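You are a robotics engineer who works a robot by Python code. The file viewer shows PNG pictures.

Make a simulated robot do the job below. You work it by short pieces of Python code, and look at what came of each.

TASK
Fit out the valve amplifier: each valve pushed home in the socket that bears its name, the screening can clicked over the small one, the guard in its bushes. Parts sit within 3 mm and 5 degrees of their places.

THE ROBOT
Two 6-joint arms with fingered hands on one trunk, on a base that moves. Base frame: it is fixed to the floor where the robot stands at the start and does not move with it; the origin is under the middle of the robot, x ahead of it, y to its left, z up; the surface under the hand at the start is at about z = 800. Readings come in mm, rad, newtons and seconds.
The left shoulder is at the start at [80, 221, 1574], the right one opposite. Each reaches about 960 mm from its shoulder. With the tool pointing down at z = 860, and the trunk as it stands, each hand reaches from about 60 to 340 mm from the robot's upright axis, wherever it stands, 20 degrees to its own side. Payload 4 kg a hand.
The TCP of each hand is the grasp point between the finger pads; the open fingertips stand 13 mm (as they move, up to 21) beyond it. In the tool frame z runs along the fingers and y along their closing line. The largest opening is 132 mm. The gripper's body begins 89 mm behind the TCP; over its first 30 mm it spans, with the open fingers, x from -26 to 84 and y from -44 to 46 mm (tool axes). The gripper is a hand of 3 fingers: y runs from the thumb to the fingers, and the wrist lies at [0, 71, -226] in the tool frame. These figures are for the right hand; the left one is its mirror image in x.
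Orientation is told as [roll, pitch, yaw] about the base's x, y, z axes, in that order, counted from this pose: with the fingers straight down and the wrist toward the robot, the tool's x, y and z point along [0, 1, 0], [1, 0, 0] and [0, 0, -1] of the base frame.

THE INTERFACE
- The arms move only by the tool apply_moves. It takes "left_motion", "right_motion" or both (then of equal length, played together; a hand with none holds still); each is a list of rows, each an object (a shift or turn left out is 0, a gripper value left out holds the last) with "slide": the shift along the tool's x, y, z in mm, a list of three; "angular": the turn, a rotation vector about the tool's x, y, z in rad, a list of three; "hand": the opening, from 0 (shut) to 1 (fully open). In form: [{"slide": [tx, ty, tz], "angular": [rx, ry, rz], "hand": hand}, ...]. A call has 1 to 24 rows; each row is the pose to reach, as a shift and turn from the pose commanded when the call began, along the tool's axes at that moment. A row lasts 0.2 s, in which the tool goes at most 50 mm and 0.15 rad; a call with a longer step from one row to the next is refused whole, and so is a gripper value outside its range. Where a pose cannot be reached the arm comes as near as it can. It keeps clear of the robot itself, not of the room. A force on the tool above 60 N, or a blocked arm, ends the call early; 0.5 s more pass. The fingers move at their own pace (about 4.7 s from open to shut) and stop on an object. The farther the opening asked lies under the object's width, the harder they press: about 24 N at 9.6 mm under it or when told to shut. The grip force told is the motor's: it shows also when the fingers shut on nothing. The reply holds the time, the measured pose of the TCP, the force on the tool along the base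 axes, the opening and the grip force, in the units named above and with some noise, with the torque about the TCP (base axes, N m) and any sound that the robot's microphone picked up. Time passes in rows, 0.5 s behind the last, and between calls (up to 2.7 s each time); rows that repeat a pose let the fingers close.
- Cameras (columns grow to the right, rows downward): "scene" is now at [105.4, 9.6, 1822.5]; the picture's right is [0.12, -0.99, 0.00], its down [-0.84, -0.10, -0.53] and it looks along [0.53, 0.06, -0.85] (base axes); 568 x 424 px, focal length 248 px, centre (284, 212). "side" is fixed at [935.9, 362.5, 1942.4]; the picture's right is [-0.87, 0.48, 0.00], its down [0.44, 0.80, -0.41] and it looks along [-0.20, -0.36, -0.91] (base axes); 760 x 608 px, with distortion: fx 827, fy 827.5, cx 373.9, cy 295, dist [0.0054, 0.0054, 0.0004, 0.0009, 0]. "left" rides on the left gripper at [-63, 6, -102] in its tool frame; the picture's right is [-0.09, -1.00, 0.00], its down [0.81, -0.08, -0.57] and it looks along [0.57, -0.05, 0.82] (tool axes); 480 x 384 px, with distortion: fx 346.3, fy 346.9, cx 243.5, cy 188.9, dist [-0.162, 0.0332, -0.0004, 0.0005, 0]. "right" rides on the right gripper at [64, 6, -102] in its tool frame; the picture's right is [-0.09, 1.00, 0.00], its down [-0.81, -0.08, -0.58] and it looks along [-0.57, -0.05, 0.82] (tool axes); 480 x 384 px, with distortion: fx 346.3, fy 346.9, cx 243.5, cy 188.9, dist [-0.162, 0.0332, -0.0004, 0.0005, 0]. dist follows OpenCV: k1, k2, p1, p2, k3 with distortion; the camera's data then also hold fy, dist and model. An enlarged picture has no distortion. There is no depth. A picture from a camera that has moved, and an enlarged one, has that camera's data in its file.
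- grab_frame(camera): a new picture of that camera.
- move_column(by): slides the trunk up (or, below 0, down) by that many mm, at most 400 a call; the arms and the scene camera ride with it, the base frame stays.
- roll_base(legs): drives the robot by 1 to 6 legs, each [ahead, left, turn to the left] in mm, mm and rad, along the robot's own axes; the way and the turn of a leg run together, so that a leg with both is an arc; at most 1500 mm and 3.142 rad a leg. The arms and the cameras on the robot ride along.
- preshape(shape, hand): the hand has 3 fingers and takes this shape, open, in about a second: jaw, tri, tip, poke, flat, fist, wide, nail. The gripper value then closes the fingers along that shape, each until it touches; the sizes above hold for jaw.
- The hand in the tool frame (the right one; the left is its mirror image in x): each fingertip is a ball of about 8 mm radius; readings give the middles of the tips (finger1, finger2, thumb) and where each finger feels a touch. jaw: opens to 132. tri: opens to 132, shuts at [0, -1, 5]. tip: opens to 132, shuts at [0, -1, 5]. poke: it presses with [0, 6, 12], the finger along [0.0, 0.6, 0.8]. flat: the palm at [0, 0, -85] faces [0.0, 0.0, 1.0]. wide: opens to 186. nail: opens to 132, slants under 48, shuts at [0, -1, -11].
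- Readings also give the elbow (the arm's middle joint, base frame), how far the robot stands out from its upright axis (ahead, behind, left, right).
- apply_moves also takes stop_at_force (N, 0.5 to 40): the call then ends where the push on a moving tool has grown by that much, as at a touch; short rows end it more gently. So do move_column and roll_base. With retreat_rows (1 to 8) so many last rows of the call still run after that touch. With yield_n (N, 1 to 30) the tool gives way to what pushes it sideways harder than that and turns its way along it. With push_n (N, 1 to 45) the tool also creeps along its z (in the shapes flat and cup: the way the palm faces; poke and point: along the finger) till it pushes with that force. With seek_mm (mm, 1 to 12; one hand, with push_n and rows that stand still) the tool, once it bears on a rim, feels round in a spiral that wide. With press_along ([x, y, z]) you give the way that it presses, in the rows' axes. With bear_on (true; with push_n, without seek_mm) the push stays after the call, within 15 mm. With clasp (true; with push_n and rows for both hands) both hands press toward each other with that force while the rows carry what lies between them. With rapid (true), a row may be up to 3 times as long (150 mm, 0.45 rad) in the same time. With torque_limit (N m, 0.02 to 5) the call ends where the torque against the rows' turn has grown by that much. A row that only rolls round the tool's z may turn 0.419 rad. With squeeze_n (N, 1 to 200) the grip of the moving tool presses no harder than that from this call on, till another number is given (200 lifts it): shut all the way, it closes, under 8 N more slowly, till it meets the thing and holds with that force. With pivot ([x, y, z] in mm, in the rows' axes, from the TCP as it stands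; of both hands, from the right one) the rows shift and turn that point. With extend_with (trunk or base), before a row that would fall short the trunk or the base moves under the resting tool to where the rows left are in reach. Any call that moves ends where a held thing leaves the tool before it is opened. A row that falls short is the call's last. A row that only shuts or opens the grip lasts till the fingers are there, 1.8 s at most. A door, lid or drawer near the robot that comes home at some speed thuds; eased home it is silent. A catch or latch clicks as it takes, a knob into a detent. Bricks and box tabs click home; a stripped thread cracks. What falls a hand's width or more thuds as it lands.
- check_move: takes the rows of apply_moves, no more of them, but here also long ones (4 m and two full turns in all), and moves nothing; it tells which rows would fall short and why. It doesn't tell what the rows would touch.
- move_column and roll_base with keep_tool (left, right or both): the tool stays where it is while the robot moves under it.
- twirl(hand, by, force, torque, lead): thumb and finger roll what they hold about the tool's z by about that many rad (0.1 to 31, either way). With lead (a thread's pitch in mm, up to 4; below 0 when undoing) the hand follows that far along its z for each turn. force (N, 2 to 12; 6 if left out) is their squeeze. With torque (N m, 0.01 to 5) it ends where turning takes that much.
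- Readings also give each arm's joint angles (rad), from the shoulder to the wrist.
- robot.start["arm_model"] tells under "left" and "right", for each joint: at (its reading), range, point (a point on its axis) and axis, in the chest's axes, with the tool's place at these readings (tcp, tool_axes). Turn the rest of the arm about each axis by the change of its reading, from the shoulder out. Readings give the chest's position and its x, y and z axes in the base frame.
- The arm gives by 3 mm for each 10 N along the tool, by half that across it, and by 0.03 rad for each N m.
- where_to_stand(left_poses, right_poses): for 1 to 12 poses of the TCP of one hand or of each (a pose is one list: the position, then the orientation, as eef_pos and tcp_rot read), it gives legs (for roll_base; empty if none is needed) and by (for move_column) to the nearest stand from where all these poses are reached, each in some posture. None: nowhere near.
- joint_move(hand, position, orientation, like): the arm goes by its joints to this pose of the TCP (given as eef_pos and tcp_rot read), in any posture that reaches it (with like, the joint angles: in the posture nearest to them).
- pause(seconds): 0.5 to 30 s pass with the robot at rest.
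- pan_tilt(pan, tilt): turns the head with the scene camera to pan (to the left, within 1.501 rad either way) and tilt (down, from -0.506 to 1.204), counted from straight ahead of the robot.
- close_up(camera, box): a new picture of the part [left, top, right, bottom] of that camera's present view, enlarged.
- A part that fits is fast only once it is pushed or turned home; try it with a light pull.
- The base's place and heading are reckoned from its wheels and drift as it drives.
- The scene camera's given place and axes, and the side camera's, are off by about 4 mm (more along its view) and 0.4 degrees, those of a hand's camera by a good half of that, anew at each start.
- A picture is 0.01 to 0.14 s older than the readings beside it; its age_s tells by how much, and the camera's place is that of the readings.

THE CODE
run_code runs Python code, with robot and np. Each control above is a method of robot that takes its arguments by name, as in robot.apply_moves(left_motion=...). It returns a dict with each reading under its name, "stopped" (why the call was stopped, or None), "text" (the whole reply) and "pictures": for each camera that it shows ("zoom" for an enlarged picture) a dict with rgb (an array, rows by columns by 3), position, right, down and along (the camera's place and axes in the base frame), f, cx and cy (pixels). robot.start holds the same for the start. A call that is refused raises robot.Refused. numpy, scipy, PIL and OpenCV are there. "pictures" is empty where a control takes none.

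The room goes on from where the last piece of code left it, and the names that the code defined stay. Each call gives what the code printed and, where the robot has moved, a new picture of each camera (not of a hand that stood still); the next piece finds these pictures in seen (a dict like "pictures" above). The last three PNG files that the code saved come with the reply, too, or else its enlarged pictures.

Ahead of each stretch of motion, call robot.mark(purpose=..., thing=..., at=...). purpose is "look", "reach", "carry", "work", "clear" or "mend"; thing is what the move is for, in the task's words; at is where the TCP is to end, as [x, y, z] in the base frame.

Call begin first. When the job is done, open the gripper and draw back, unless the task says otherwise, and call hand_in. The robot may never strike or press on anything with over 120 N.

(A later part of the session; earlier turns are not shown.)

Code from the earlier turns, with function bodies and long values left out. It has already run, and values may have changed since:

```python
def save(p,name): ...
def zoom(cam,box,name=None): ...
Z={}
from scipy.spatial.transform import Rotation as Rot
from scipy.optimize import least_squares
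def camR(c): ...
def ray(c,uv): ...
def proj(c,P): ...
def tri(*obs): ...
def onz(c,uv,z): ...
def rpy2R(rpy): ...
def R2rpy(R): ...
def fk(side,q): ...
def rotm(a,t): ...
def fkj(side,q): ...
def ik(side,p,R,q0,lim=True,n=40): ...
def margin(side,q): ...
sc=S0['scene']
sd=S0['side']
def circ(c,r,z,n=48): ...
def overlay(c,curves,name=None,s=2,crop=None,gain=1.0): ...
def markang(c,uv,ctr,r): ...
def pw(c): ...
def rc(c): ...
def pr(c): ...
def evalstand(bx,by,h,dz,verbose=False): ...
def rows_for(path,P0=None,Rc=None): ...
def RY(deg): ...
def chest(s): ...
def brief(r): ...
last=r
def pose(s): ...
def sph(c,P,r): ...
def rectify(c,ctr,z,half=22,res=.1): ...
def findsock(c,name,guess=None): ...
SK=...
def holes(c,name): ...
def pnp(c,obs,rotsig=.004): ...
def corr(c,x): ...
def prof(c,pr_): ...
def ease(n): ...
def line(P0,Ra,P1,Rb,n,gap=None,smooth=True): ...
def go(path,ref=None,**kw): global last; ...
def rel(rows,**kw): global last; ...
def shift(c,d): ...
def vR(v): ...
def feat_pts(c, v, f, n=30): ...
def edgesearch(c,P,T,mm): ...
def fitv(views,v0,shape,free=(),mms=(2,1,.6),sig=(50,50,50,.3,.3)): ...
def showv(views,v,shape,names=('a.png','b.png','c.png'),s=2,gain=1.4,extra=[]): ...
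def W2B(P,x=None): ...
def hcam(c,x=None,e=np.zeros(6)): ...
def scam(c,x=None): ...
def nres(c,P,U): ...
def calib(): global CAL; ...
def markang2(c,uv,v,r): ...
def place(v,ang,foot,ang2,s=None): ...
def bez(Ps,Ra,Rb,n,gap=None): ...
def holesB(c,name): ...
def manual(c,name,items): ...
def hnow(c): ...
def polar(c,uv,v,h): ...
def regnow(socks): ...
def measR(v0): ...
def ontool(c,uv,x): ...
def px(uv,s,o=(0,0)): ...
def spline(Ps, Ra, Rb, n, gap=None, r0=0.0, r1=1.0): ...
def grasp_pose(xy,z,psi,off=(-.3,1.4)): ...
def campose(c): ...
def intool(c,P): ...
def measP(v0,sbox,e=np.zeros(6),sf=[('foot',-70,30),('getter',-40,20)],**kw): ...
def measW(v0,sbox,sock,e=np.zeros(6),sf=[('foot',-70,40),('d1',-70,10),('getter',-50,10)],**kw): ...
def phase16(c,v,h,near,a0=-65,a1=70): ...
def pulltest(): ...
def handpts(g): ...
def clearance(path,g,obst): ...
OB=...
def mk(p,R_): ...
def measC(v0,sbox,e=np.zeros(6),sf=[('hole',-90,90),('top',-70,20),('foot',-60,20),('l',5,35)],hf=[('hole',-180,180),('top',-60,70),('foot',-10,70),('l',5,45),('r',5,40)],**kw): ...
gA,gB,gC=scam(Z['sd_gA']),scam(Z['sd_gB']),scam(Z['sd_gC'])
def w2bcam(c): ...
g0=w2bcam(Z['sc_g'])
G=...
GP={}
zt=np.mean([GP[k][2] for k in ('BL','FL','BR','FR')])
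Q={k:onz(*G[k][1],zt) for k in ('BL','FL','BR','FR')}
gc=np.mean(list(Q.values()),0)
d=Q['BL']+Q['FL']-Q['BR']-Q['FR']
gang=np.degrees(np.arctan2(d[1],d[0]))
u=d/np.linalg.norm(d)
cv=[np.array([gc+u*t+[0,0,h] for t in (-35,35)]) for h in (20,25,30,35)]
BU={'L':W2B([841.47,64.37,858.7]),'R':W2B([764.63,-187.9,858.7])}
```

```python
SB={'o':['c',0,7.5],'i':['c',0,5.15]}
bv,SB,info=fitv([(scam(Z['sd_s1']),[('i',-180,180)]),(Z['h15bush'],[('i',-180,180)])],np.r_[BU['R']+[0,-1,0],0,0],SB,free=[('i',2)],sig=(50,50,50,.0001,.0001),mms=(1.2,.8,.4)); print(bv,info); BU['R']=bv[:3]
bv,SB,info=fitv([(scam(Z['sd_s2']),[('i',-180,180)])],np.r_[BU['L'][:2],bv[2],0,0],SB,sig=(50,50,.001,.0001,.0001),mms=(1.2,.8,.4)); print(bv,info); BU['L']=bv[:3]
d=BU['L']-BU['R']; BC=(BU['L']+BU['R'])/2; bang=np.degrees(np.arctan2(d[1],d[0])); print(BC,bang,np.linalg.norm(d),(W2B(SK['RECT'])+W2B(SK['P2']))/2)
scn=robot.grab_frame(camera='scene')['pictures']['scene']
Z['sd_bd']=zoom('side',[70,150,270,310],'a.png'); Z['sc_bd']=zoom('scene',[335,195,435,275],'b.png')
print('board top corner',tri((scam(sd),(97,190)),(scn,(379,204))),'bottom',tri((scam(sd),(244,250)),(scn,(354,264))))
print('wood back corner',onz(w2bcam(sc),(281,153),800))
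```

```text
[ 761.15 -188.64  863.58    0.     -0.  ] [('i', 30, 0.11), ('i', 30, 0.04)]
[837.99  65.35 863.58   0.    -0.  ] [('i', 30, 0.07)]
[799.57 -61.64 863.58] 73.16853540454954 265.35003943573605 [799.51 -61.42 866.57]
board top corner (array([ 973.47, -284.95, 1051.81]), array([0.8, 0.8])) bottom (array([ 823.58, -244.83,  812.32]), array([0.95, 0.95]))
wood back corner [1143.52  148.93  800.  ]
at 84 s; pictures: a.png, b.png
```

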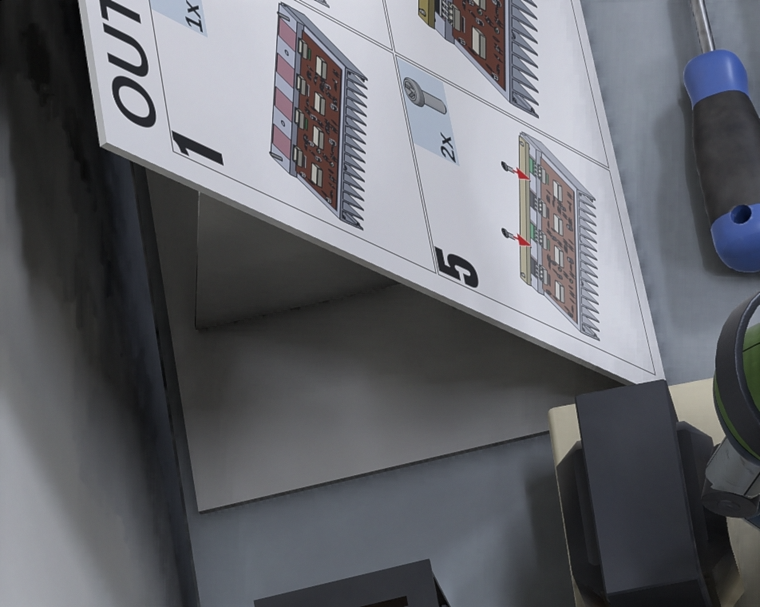

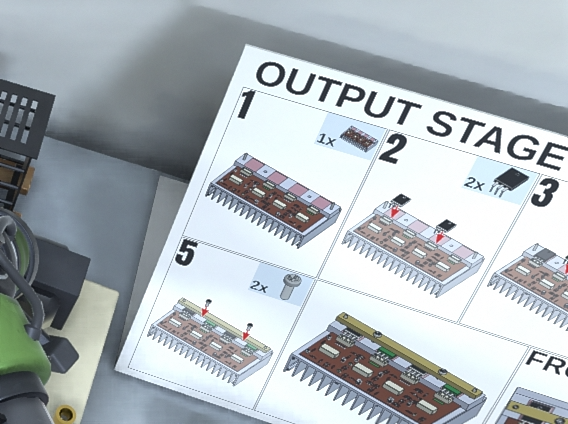

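```python
OB.pop('PRE',None)
p,R_=pose(last); T,RT=grasp_pose(gc[:2],971,gang+90,off=(0,-.8))
def mk(p,R_): return spline([p,[p[0],p[1],960],[p[0]+40,p[1]+5,1005],[T[0]-25,T[1]-5,1022],[T[0],T[1],1005],T],R_,RT,16,gap=None,r0=.15,r1=.75)
def mk2(p,R_): return [(w[0],w[1],44 if i<6 else 34) for i,w in enumerate(mk(p,R_))]
ck=robot.check_move(right_motion=rows_for(mk2(p,R_),p,R_))['text']; print(ck); cl=clearance(mk(p,R_),44,OB); print(cl); print(np.array([w[0] for w in mk(p,R_)]))
if 'every row' in ck and min(cl.values())>8:
    robot.mark(purpose='clear',thing='screening can',at=p.tolist())
    go([(p,R_,44)])
    robot.mark(purpose='reach',thing='guard',at=T.tolist())
    go(mk2(*pose(last)))
    Z['h25']=zoom('right',[60,0,440,384],'a.png'); Z['sd_h25']=zoom('side',[110,340,236,441],'b.png'); Z['sd_row']=zoom('side',[220,225,420,430],'c.png')
```

```text
every row is in reach
right fingertips at the last pose, as now bent (base frame): [[981.0, -31.0, 967.0], [987.0, -8.0, 967.0], [1022.0, -29.0, 969.0]]
{'RECTb': 67.6, 'RECTt': 57.7, 'P2': 27.1, 'P1': 11.0}
[[ 790.33  -92.8   911.61]
 [ 790.68  -92.75  921.81]
 [ 792.25  -92.56  937.58]
 [ 796.77  -91.99  957.6 ]
 [ 807.61  -90.64  979.21]
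 [ 828.49  -86.04  995.44]
 [ 854.57  -77.48 1004.77]
 [ 882.18  -67.35 1010.56]
 [ 909.92  -56.61 1014.24]
 [ 936.91  -46.19 1016.74]
 [ 962.32  -36.71 1017.75]
 [ 985.18  -28.99 1015.26]
 [ 997.8   -26.27 1000.31]
 [1000.84  -25.66  984.79]
 [1001.42  -25.55  974.61]
 [1001.45  -25.54  971.  ]]
t 85.5 stopped: None | pos [791.1, -92.5, 909.0] rot [ -1.2   -1.32 142.78] | F [-0.8, 0.4, -0.4] M [0.04, -0.02, -0.01] | gap 43.6 grip 0.0 
  tips [[12.2, 30.2, 4.8], [-12.3, 30.0, 5.1], [0.3, -30.8, 4.0]] q [-0.447, 0.01, 0.0, 1.489, -0.628, -1.201, -1.897]
  > right_mean force: [-0.09, 0.32, -1.04]
  > right joints allow a turn about the tool's z of: [1.571, -0.698]
t 89.1 stopped: None | pos [1001.9, -23.7, 969.7] rot [ -0.06  -0.11 166.22] | F [0.1, -0.3, 0.1] M [0.01, 0.01, 0.0] | gap 34.7 grip 0.1 
  tips [[12.7, 24.9, 4.5], [-11.3, 25.7, 5.3], [0.0, -26.4, 4.3]] q [-0.377, 0.618, 0.0, 0.791, -0.501, -0.871, -2.307]
  > right joints allow a turn about the tool's z of: [0.524, -0.349]
at 89 s; pictures: scene, right, side, a.png, b.png, c.png
```

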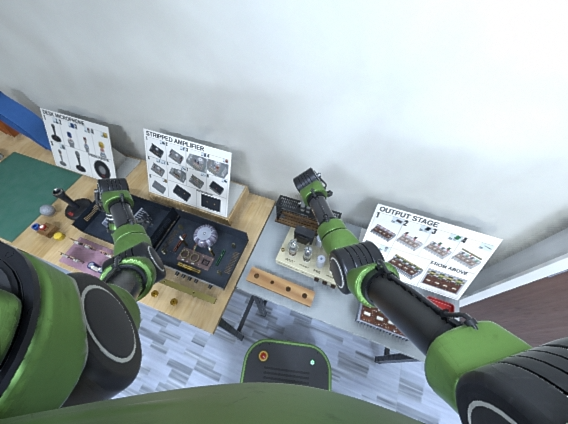

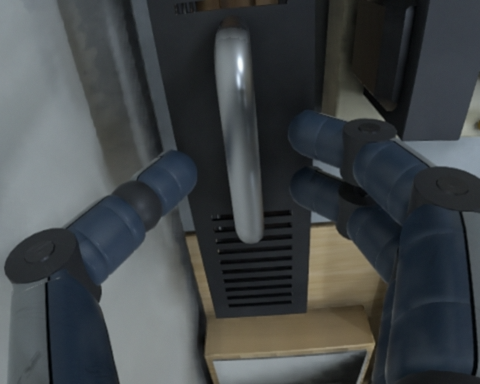

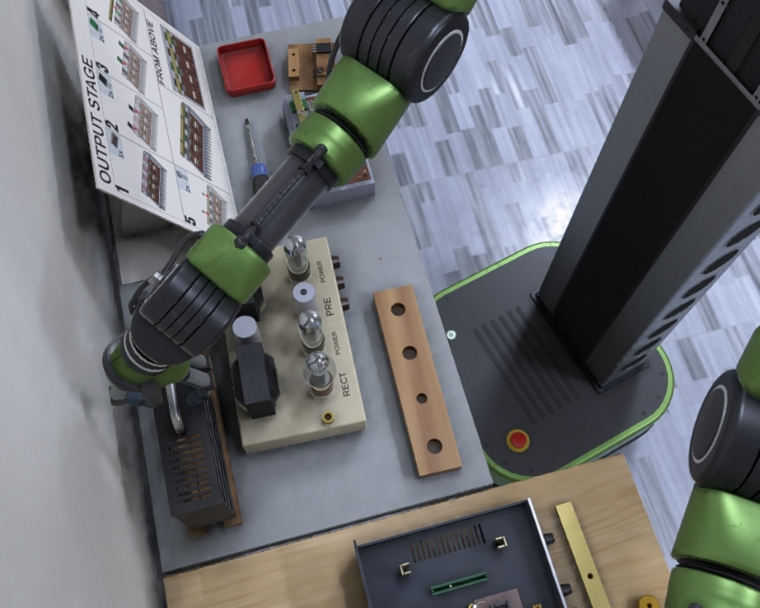

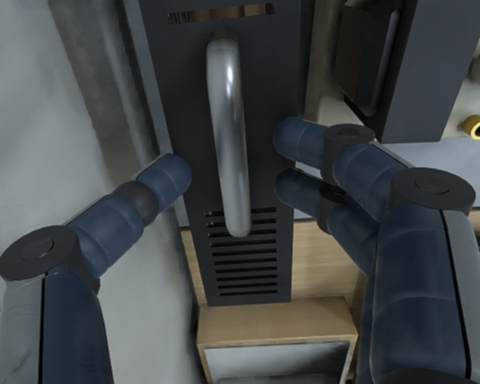

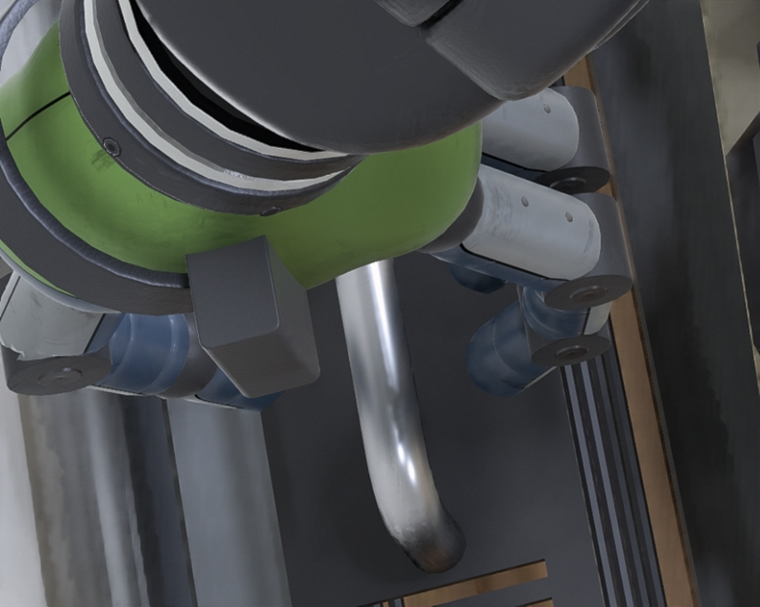

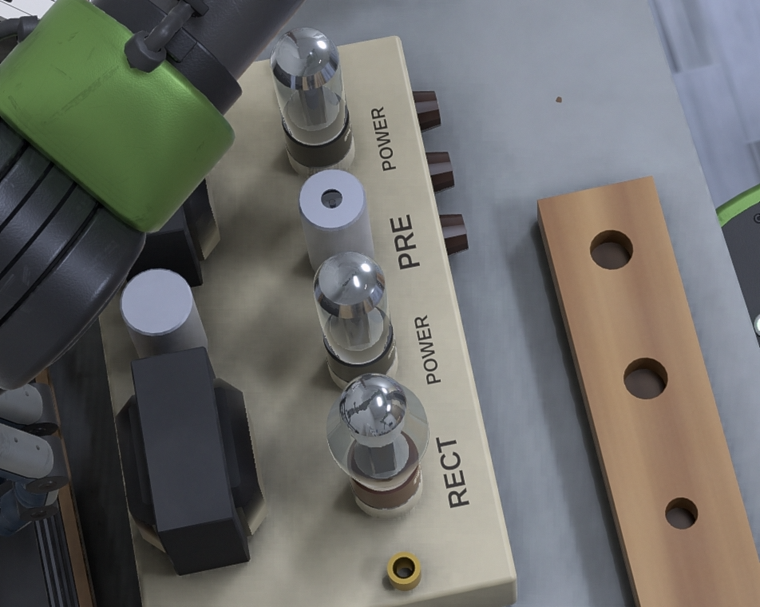

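```python
def gR(g): return Rot.from_rotvec(g[3:6]).as_matrix()
def gW(g,P): return np.array(P,float)@gR(g).T+g[:3]
g_0=np.r_[gc,0,0,np.radians(gang)]   # local x along the guard (to the left end), y toward the front, z up, origin mid top
def gl(P,g=None): g=g_0 if g is None else g; return gR(g).T@(P-g[:3])
for c,uvs in [(gA,[(215,178),(404,133),(218,194),(406,148),(267,493),(462,445),(270,509),(465,461)]),(gB,[(313,580),(515,530),(316,598),(518,547)]),(gC,[(163,311),(371,257),(166,329),(374,275)])]:
    print([gl(onz(c,uv,zt))[:2].round(1).tolist() for uv in uvs])
print(gl(GP['fFL']))
def onlocal(c,uv,ax,val,g=None):
    g=g_0 if g is None else g; o,d=ray(c,uv); o=gl(o,g); d=gR(g).T@d; return o+d*(val-o[ax])/d[ax]
for uv in [(1049,334),(375,515),(727,430)]: print(onlocal(gC,px(uv,2.5,(100,270)),0,136),onlocal(gC,px(uv,2.5,(100,270)),2,-124))
print('pin',onlocal(gC,px((727,430),2.5,(100,270)),1,0))
Z['h25a']=hcam(zoom('right',[160,0,310,120])); Z['h25b']=hcam(zoom('right',[175,200,330,324]))
def gedges():
    E={'F':([-138,31.1,0],[138,31.1,0]),'B':([-138,-31.1,0],[138,-31.1,0]),'L':([140.6,-30,0],[140.6,30,0]),'R':([-140.6,-30,0],[-140.6,30,0])}
    return E
cv=[gW(g_0,np.linspace(a,b,30)) for a,b in gedges().values()]+[gW(g_0,np.linspace([-35,s,30],[35,s,30],9)) for s in (-6,6)]
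overlay(Z['h25a'],cv,'a.png',gain=1.8);overlay(Z['h25b'],cv,'b.png',gain=1.8);
```

```text
[[-128.4, -21.1], [-128.4, 21.0], [-124.4, -21.1], [-124.7, 20.8], [-52.4, -21.3], [-52.5, 21.0], [-48.7, -21.2], [-48.7, 21.0]]
[[48.6, -21.1], [49.0, 21.1], [52.6, -21.1], [52.7, 21.1]]
[[124.9, -21.1], [125.1, 21.1], [128.5, -21.1], [128.7, 21.1]]
[ 135.98   29.96 -126.01]
[ 136.     30.01 -127.49] [ 136.69   30.4  -124.  ]
[ 136.    -31.1  -127.62] [ 136.71  -30.49 -124.  ]
[ 136.     -0.01 -131.73] [ 137.52    1.07 -124.  ]
pin [ 136.01    0.   -131.68]
at 89 s; pictures: a.png, b.png
```

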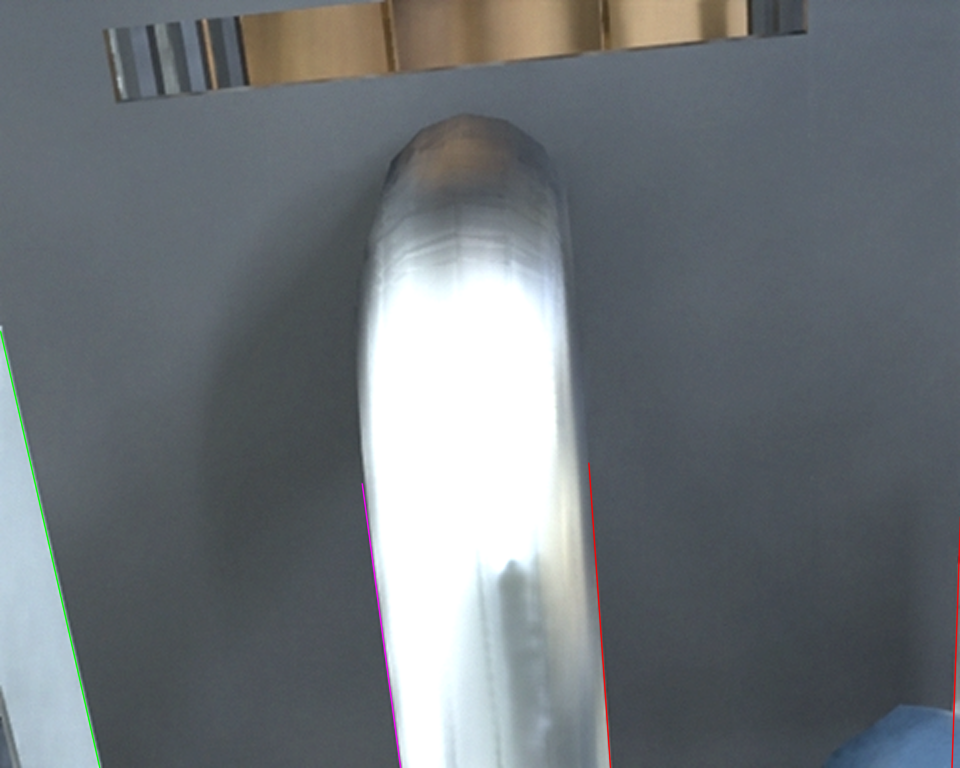

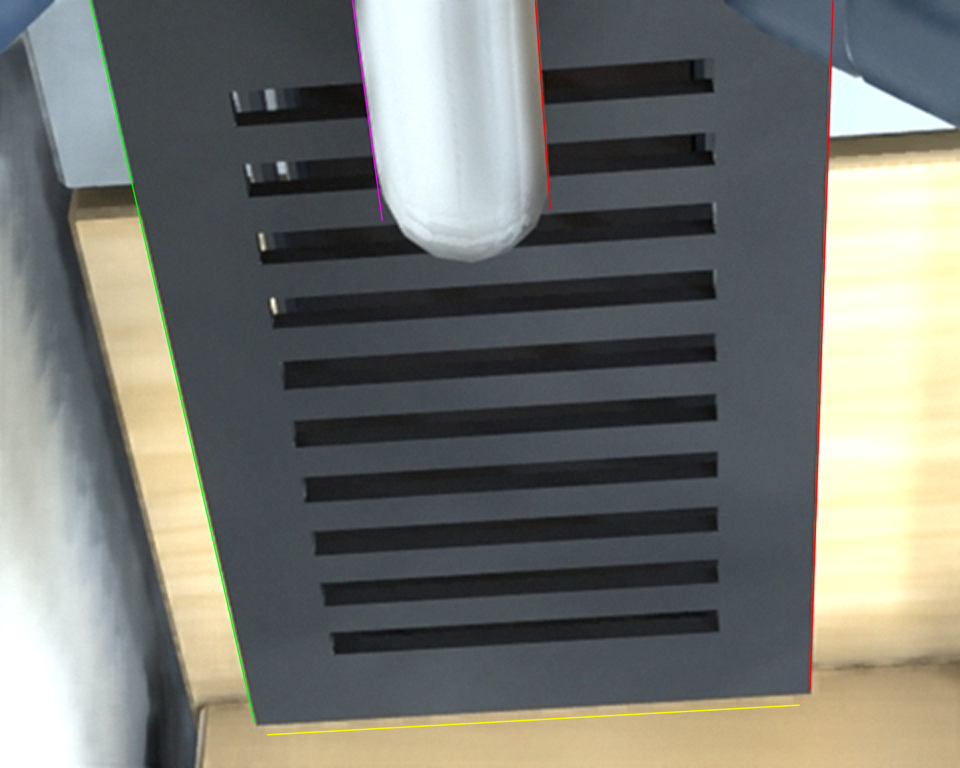

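```python
def slot(k,side,s=1,y0=-19,y1=19): x=s*(48.7+k*8.45+(3.85 if side else 0)); return ([x,y0,0],[x,y1,0])
def fitg(views,g0,sig=(50,50,50,.3,.3,.3),mms=(1.8,1,.6,.4)):
    g=np.array(g0,float); Rg0=gR(g0)
    def mkg(x): return np.r_[g0[:3]+x[:3],Rot.from_matrix(Rot.from_rotvec(x[3:]).as_matrix()@Rg0).as_rotvec()]
    x=np.zeros(6)
    for mm in mms:
        D=[]
        for c,es in views:
            for a,b in es:
                L=np.linspace(a,b,20); P=gW(g,L); t=P[-1]-P[0]; D.append((c,L)+edgesearch(c,P,np.tile(t/np.linalg.norm(t),(20,1)),mm))
        def f(x,parts=False):
            gg=mkg(x); o=[(((proj(c,gW(gg,L))-E)*nn).sum(1)/s_)[ok] for c,L,E,nn,ok,s_ in D]
            if parts: return [(len(a),round(float(np.median(np.abs(a))),2) if len(a) else None) for a in o]
            return np.r_[np.concatenate(o),np.repeat(x/np.array(sig)*.1,25)]
        x=least_squares(f,x,loss='cauchy',f_scale=mm/4,x_scale=[1,1,1,.01,.01,.01]).x; g=mkg(x)
    return g,f(x,True)
def showg(views,g,names=('a.png','b.png','c.png'),gain=1.7,extra=[]):
    for (c,es),n in zip(views,names): overlay(c,[gW(g,np.linspace(a,b,10)) for a,b in es]+extra,n,s=2 if c['rgb'].shape[1]<600 else 1.5,gain=gain)
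EA=[slot(0,0,-1,-12,16),([-25,-31.1,0],[-10,-31.1,0])]
EB=[slot(k,s) for k in (4,6,9) for s in (0,1)]+[([140.6,-28,0],[140.6,28,0]),([70,-31.1,0],[135,-31.1,0]),([70,31.1,0],[135,31.1,0])]
views=[(Z['h25a'],EA),(Z['h25b'],EB)]
gi=g_0.copy(); gi[:3]+=gR(g_0)@np.array([-1.5,0,0])
g25,info=fitg(views,gi,sig=(50,50,50,.003,.003,.1)); print(g25[:3],np.degrees(g25[3:]),info); showg(views,g25)
H=robot.grab_frame(camera='right')['pictures']['right']
for t in (-12,0,12): print(intool(H,gW(g25,[t,0,30])))
```

```text
[1001.75  -27.45  935.64] [ 0.01 -0.05 76.04] [(20, 0.03), (20, 0.01), (20, 0.02), (20, 0.01), (20, 0.0), (20, 0.01), (20, 0.03), (20, 0.02), (20, 0.05), (20, 0.02), (20, 0.05)]
[14.29 -0.23  3.88]
[ 2.29 -0.28  3.9 ]
[-9.71 -0.32  3.92]
at 89 s; pictures: a.png, b.png
```

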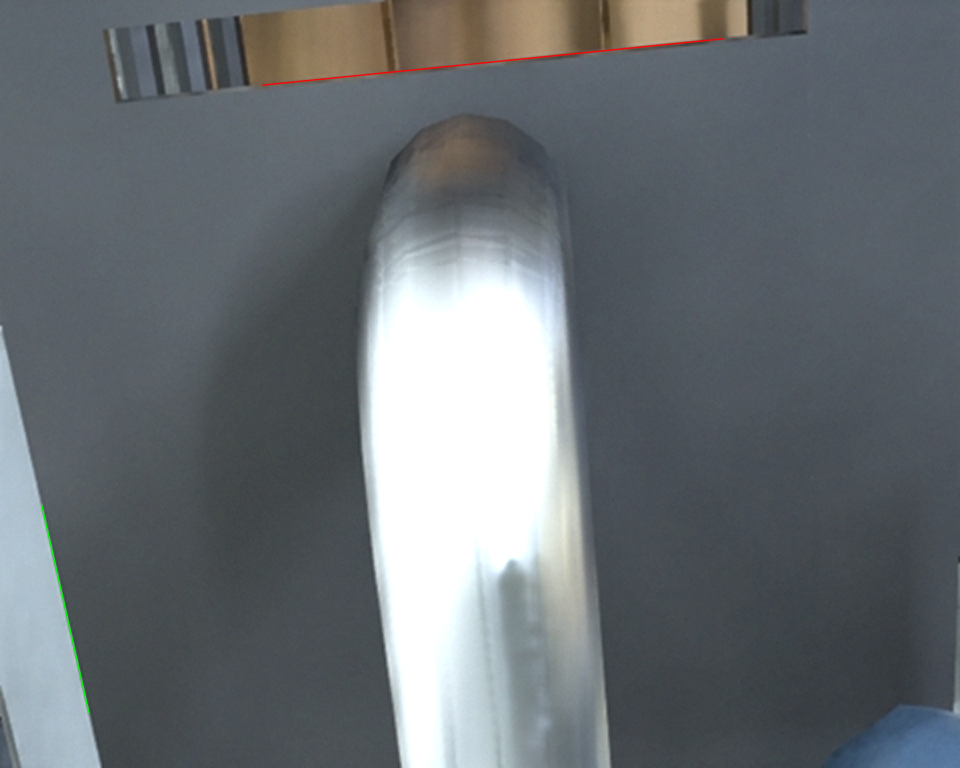

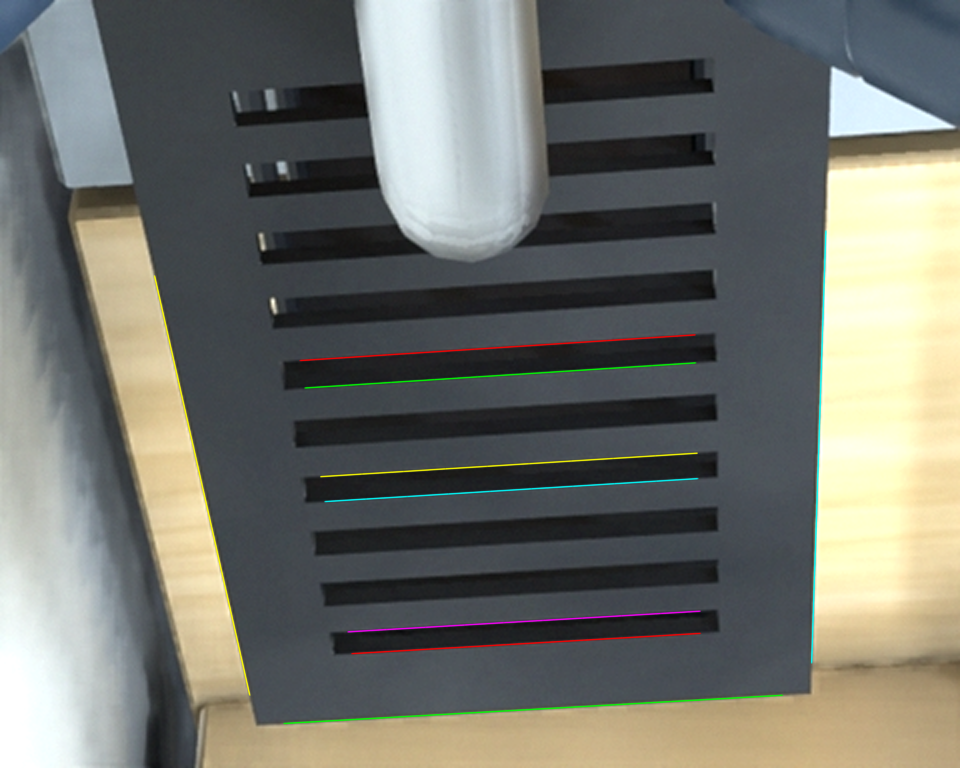

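```python
p,R_=pose(last); T=p+R_@np.array([2.6,0.3,.6])
robot.mark(purpose='reach',thing='guard',at=T.tolist())
go(line(p,R_,T,R_,2,gap=24)+[(T,R_,0)]*2,squeeze_n=24)
EC=[([140.6,-28,0],[140.6,28,0]),([70,-31.1,0],[135,-31.1,0]),slot(9,1),slot(7,1),([136,12,-127.5],[136,28,-127.5]),([136,-28,-127.5],[136,-12,-127.5]),([136,-30.6,-30],[136,-30.6,-90])]
def measG(g0,sviews,e=np.zeros(6),**kw):
    a=hcam(zoom('right',[160,0,310,120]),e=e); b=hcam(zoom('right',[175,200,330,324]),e=e)
    views=[(scam(zoom('side',bx)),es) for bx,es in sviews]+[(b,EB),(a,EA)]
    g,info=fitg(views,g0,**kw); print(g[:3],np.degrees(Rot.from_rotvec(g[3:]).as_euler('xyz')),info); showg(views,g); return g,views
e=np.r_[g_0[:3]-g25[:3],0,0,0]
g26,vw=measG(g_0,[([150,450,276,551],EC[1:])],e)
```

```text
t 91.2 stopped: None | pos [1001.3, -26.3, 969.6] rot [ -0.23  -0.06 166.27] | F [0.3, 0.1, -0.4] M [-0.01, 0.02, 0.02] | gap 10.6 grip 24.1 
  tips [[11.5, 11.7, 5.6], [-12.7, 10.6, 3.3], [0.1, -10.9, 3.1]] q [-0.374, 0.609, 0.0, 0.805, -0.497, -0.873, -2.313]
  > right_mean force: [0.47, 0.19, -0.08]
  > right_touch: [[12.4, 5.7, 5.5], [-10.5, 5.6, 4.4], [0.2, -5.6, 5.1]]
  > right joints allow a turn about the tool's z of: [0.524, -0.349]
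[1000.43  -25.07  937.5 ] [-1.06  0.27 75.19] [(20, 0.24), (20, 0.16), (20, 0.18), (20, 0.33), (20, 0.06), (20, 0.21), (20, 0.01), (20, 0.02), (20, 0.01), (20, 0.02), (20, 0.02), (20, 0.03), (20, 0.05), (17, 0.31), (13, 0.54), (18, 0.19), (20, 0.05)]
at 91 s; pictures: scene, right, side, a.png, b.png, c.png
```

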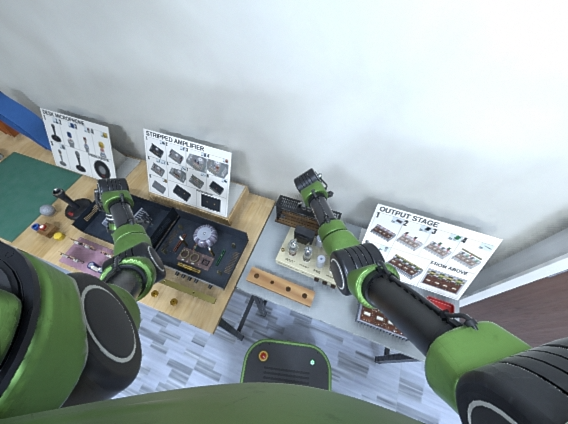

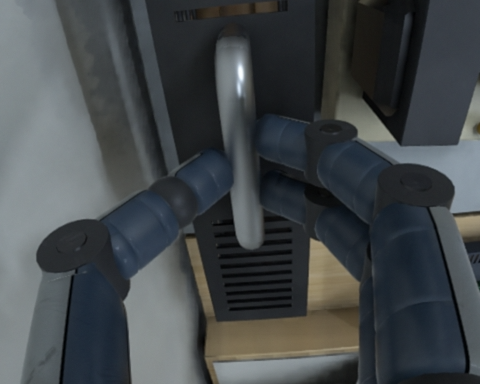

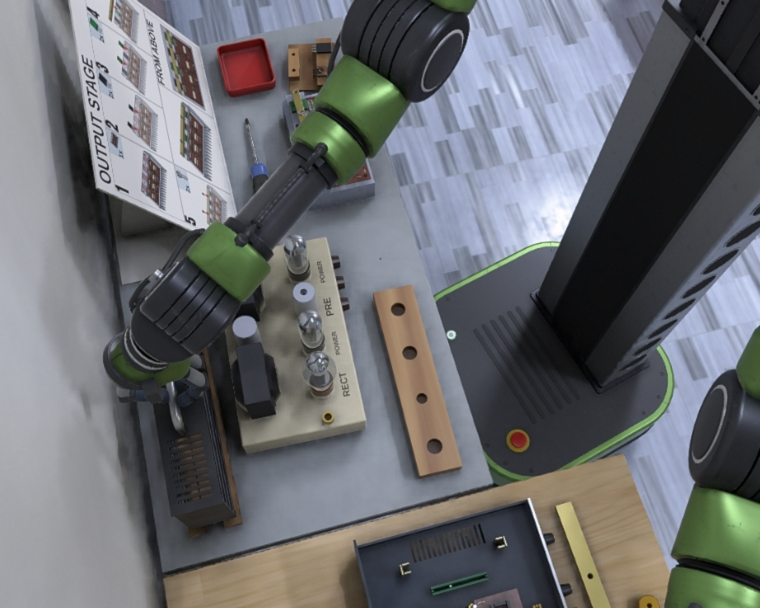

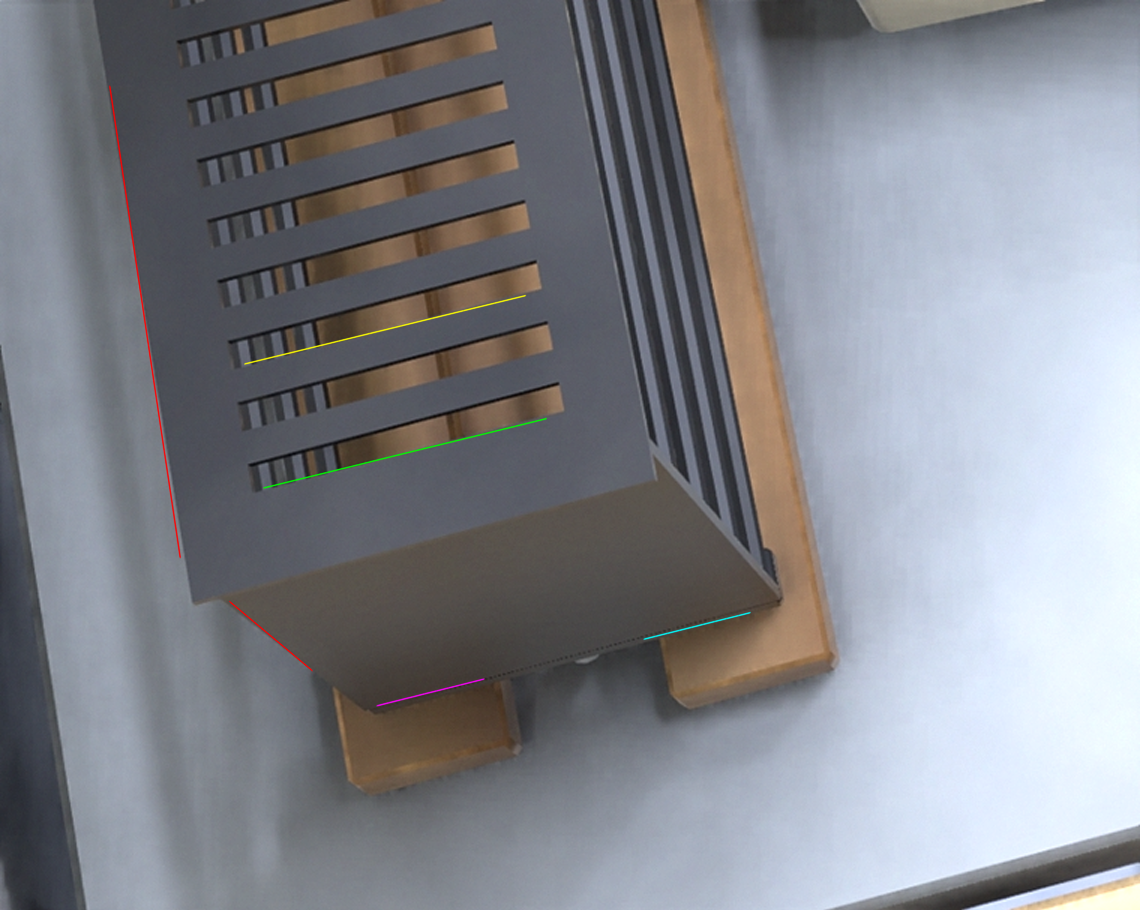

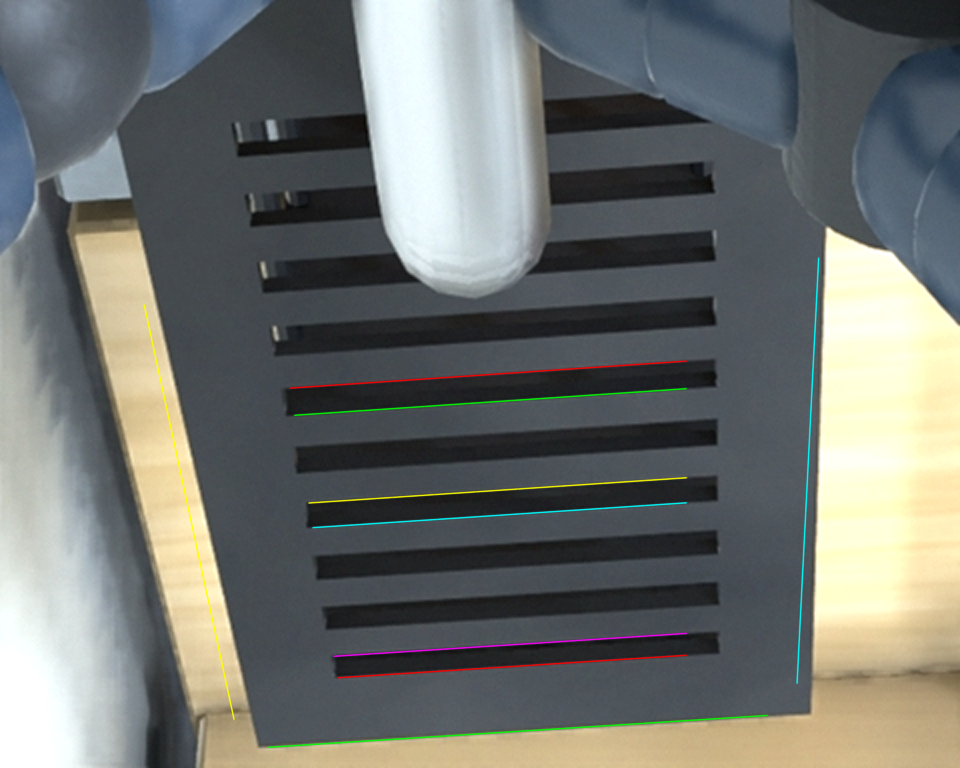

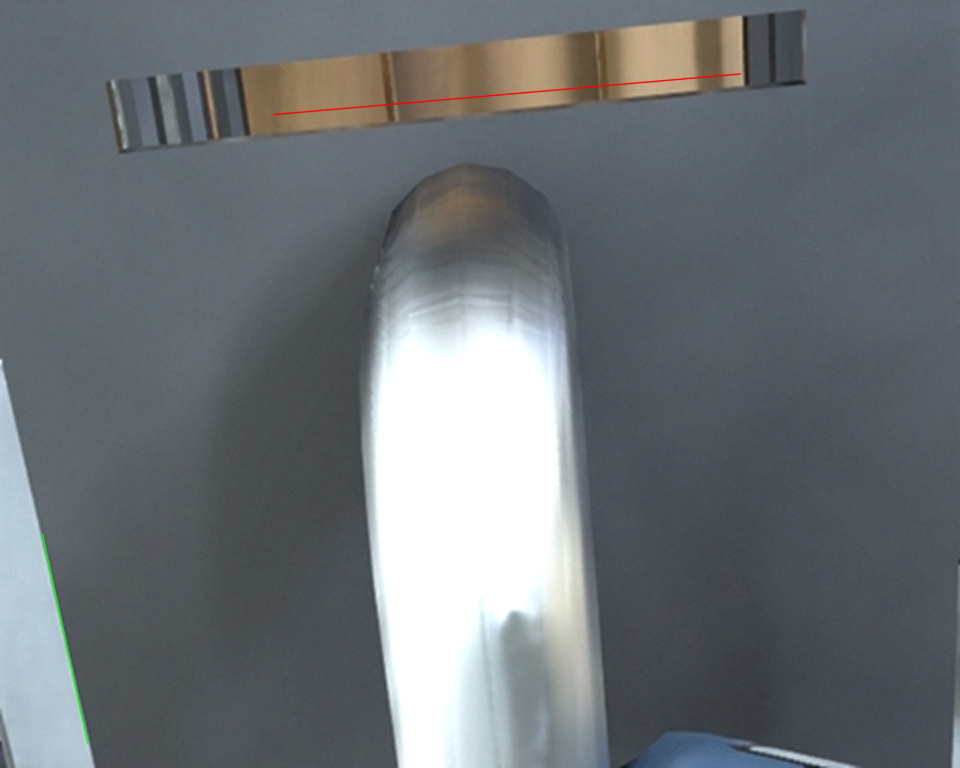

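```python
def g_follow(g,c_old,c_new):
    D=camR(c_new).T@camR(c_old); return np.r_[c_new['position']+D@(g[:3]-c_old['position']),Rot.from_matrix(D@gR(g)).as_rotvec()]
def eul(g): return np.degrees(Rot.from_rotvec(g[3:]).as_euler('xyz'))
def handG(gprev,cprev,d=(0,0,0),**kw):
    a=hcam(zoom('right',[160,0,310,120])); b=hcam(zoom('right',[175,200,330,324])); gi=g_follow(gprev,cprev,a); gi[:3]+=gR(gi)@np.array(d,float)
    views=[(b,EB),(a,EA)]; g,info=fitg(views,gi,**kw); print(g[:3],eul(g),info); showg(views,g); return g,a
g26,c26=handG(g25,Z['h25a'],d=(2.6,0,0),sig=(50,50,50,.003,.003,.1))
p,R_=pose(last)
robot.mark(purpose='carry',thing='guard',at=[BC[0],BC[1],1160])
go(line(p,R_,p+[0,0,60],R_,7))
g27,c27=handG(g26,c26,sig=(50,50,50,.03,.03,.1))
save(zoom('side',[100,400,276,541]),'c.png')
```

```text
[1000.51  -25.77  935.73] [-0.14 -0.05 76.03] [(20, 0.04), (20, 0.02), (20, 0.01), (20, 0.04), (20, 0.03), (20, 0.04), (20, 0.05), (20, 0.01), (20, 0.01), (20, 0.03), (20, 0.01)]
t 93.1 stopped: None | pos [1001.3, -26.2, 1029.6] rot [ -0.23  -0.11 166.39] | F [0.9, 0.2, -3.0] M [0.01, 0.03, -0.01] | gap 10.2 grip 24.1 
  tips [[11.5, 11.7, 5.6], [-11.9, 11.4, 4.7], [0.1, -10.9, 3.1]] q [-0.375, 0.569, 0.0, 1.051, -0.433, -1.056, -2.424]
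  > right_touch: [[11.9, 6.8, 4.4], [-12.5, 5.9, 4.7], [-0.2, -5.2, 3.7]]
  > right joints allow a turn about the tool's z of: [1.047, -0.349]
[1002.6   -25.9   997.52] [-1.24  0.05 76.81] [(20, 0.01), (20, 0.01), (20, 0.01), (20, 0.01), (20, 0.02), (20, 0.02), (20, 0.04), (20, 0.13), (20, 0.13), (20, 0.06), (20, 0.08)]
at 93 s; pictures: scene, right, side, a.png, b.png, c.png
```

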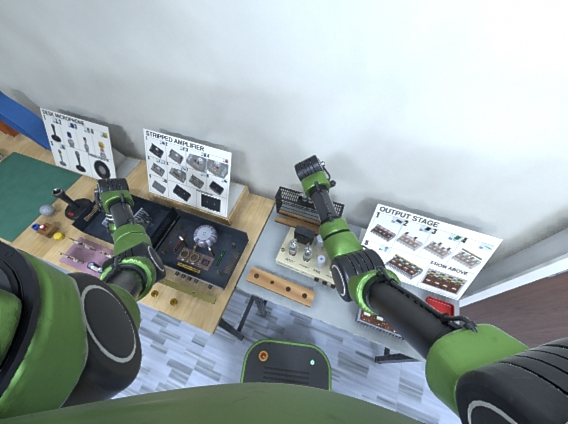

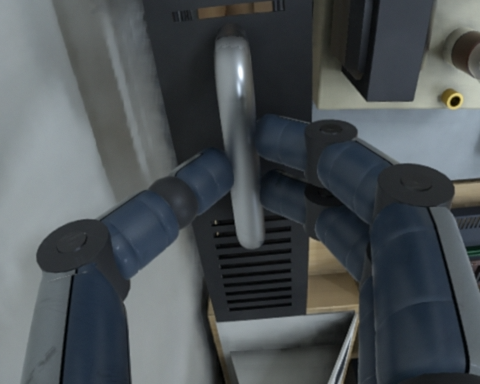

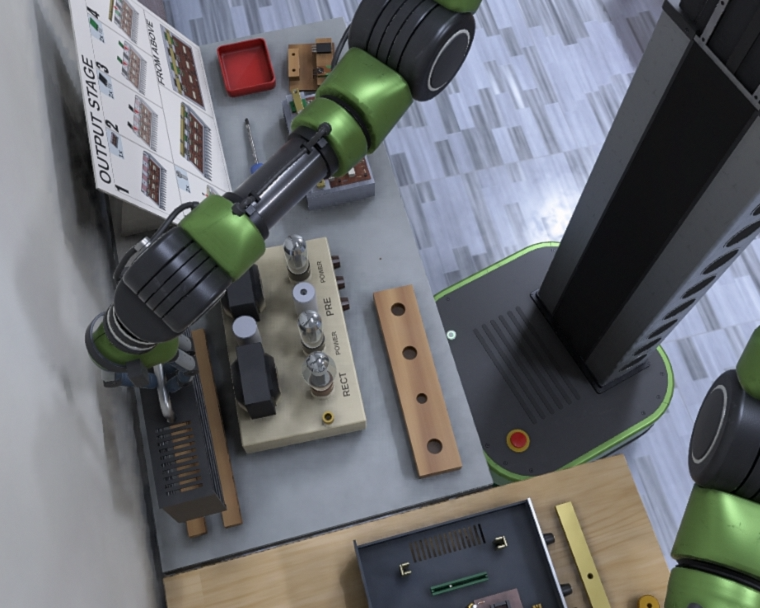

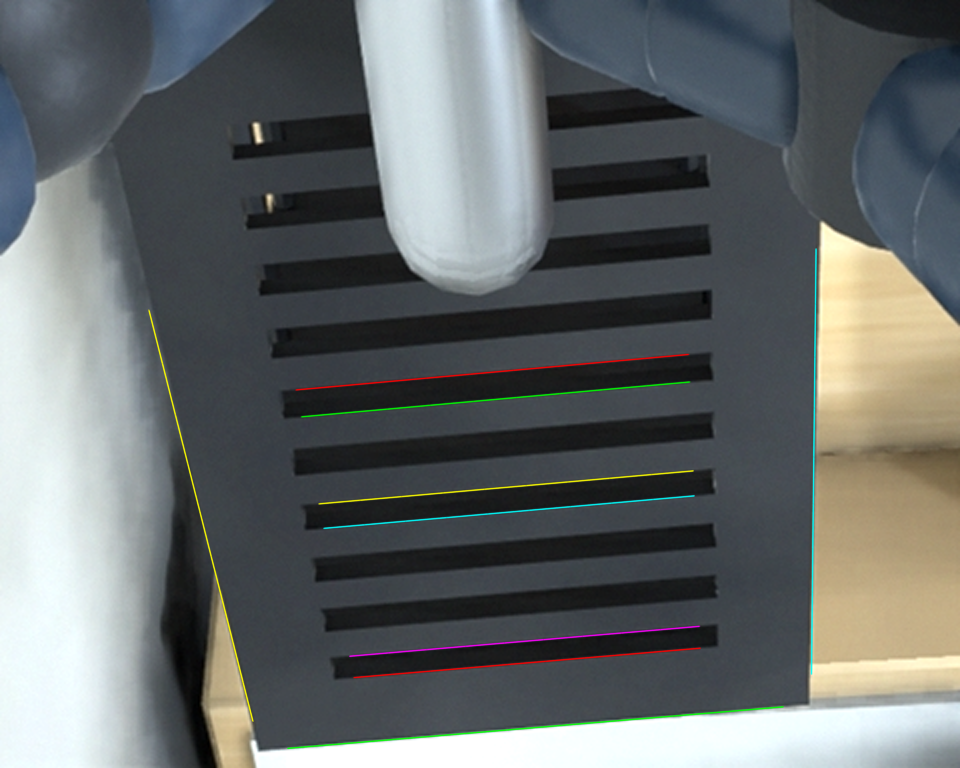

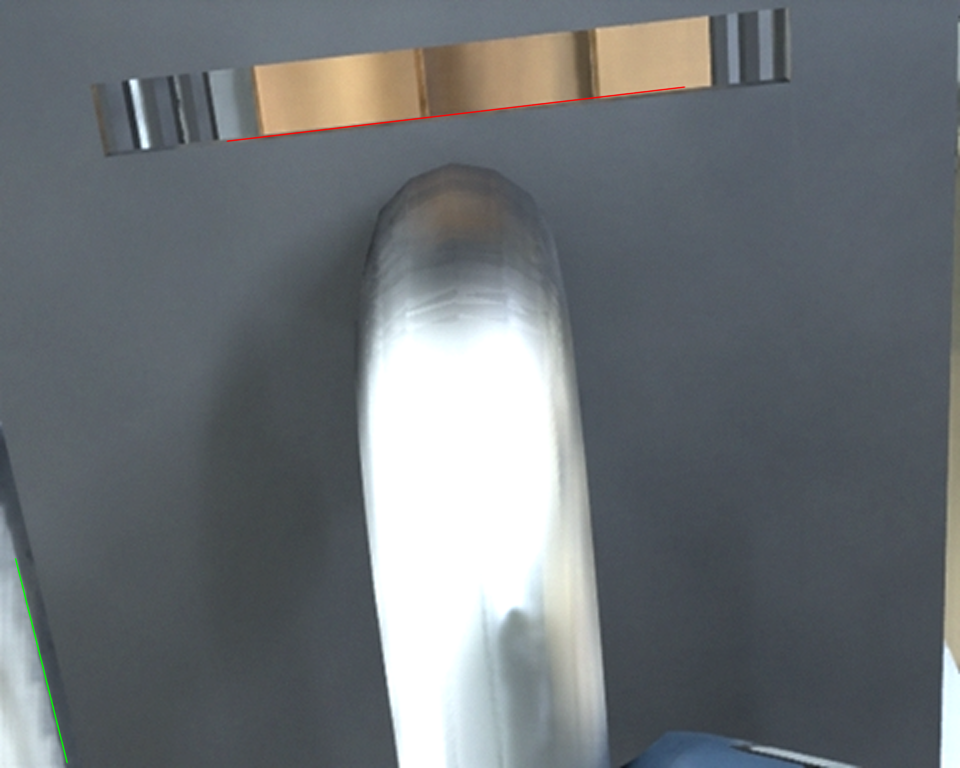

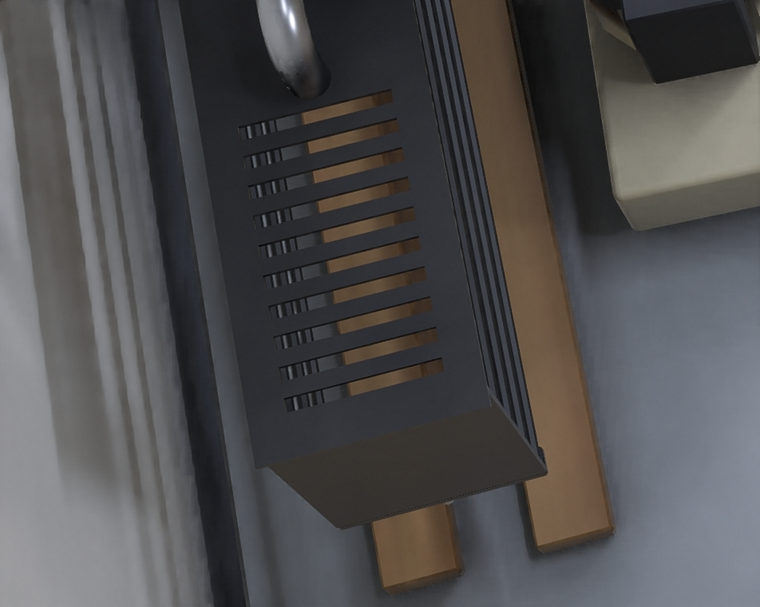

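```python
def placeG(g,top):
    p,R_=pose(last); D=Rot.from_euler('z',np.radians(bang)).as_matrix()@gR(g).T
    return np.array(top)+D@(p-g[:3]),D@R_
p,R_=pose(last); Pc,Rc=placeG(g27,[BC[0],BC[1],1095]); print(Pc,np.degrees(R2rpy(Rc)))
path=spline([p,[p[0],p[1],1125],[p[0]-40,p[1]-7,1166],[Pc[0]+25,Pc[1]+4,1168],[Pc[0],Pc[1],1162],Pc],R_,Rc,22,r0=.15,r1=.75)
ck=robot.check_move(right_motion=rows_for(path,p,R_))['text']; print(ck)
GL=np.vstack([np.linspace([-136,s*30,-112],[136,s*30,-112],60) for s in (-1,1)]+[np.linspace([s*128,-30,-128],[s*128,30,-128],12) for s in (-1,1)]+[[[s*132.5,0,-141]] for s in (-1,1)])
def gclear(path,g):
    p,R_=pose(last); Lt=(gW(g,GL)-p)@R_; out={}
    for n,(c,r,top) in OB.items():
        out[n]=round(min(np.hypot(np.maximum(np.hypot(Q[:,0]-c[0],Q[:,1]-c[1])-r,0),np.maximum(Q[:,2]-top,0)).min() for Q in [w[0]+Lt@w[1].T for w in path]),1)
    return out
cl=gclear(path,g27); print(cl)
if 'every row' in ck and min(cl.values())>12:
    robot.mark(purpose='carry',thing='guard',at=Pc.tolist())
    go(path)
    g28,c28=handG(g27,c27,sig=(50,50,50,.03,.03,.1))
    save(zoom('side',[240,330,390,450]),'c.png')
```

```text
[ 798.91  -62.08 1127.1 ] [ -0.27  -1.35 162.75]
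every row is in reach
right fingertips at the last pose, as now bent (base frame): [[783.0, -69.0, 1123.0], [790.0, -46.0, 1123.0], [809.0, -64.0, 1125.0]]
{'RECTb': np.float64(24.5), 'RECTt': np.float64(16.5), 'P2': np.float64(23.2), 'P1': np.float64(23.3)}
t 97.8 stopped: None | pos [797.3, -60.0, 1127.8] rot [ -0.06  -1.26 162.43] | F [0.1, 0.6, -2.9] M [0.03, -0.01, 0.02] | gap 10.1 grip 23.8 
  tips [[11.5, 11.7, 5.6], [-11.9, 11.4, 4.7], [0.1, -10.9, 3.1]] q [-0.482, 0.105, 0.0, 2.032, -0.457, -1.613, -2.499]
  > right_touch: [[11.7, 5.7, 5.2], [-11.4, 5.6, 4.8], [-0.5, -5.7, 4.2]]
  > right joints allow a turn about the tool's z of: [0.698, -0.524]
[ 797.73  -61.3  1095.63] [-0.85  0.14 72.4 ] [(20, 0.02), (20, 0.04), (20, 0.02), (20, 0.01), (20, 0.01), (20, 0.01), (20, 0.06), (20, 0.0), (19, 0.05), (20, 0.02), (20, 0.02)]
at 98 s; pictures: scene, right, side, a.png, b.png, c.png
```

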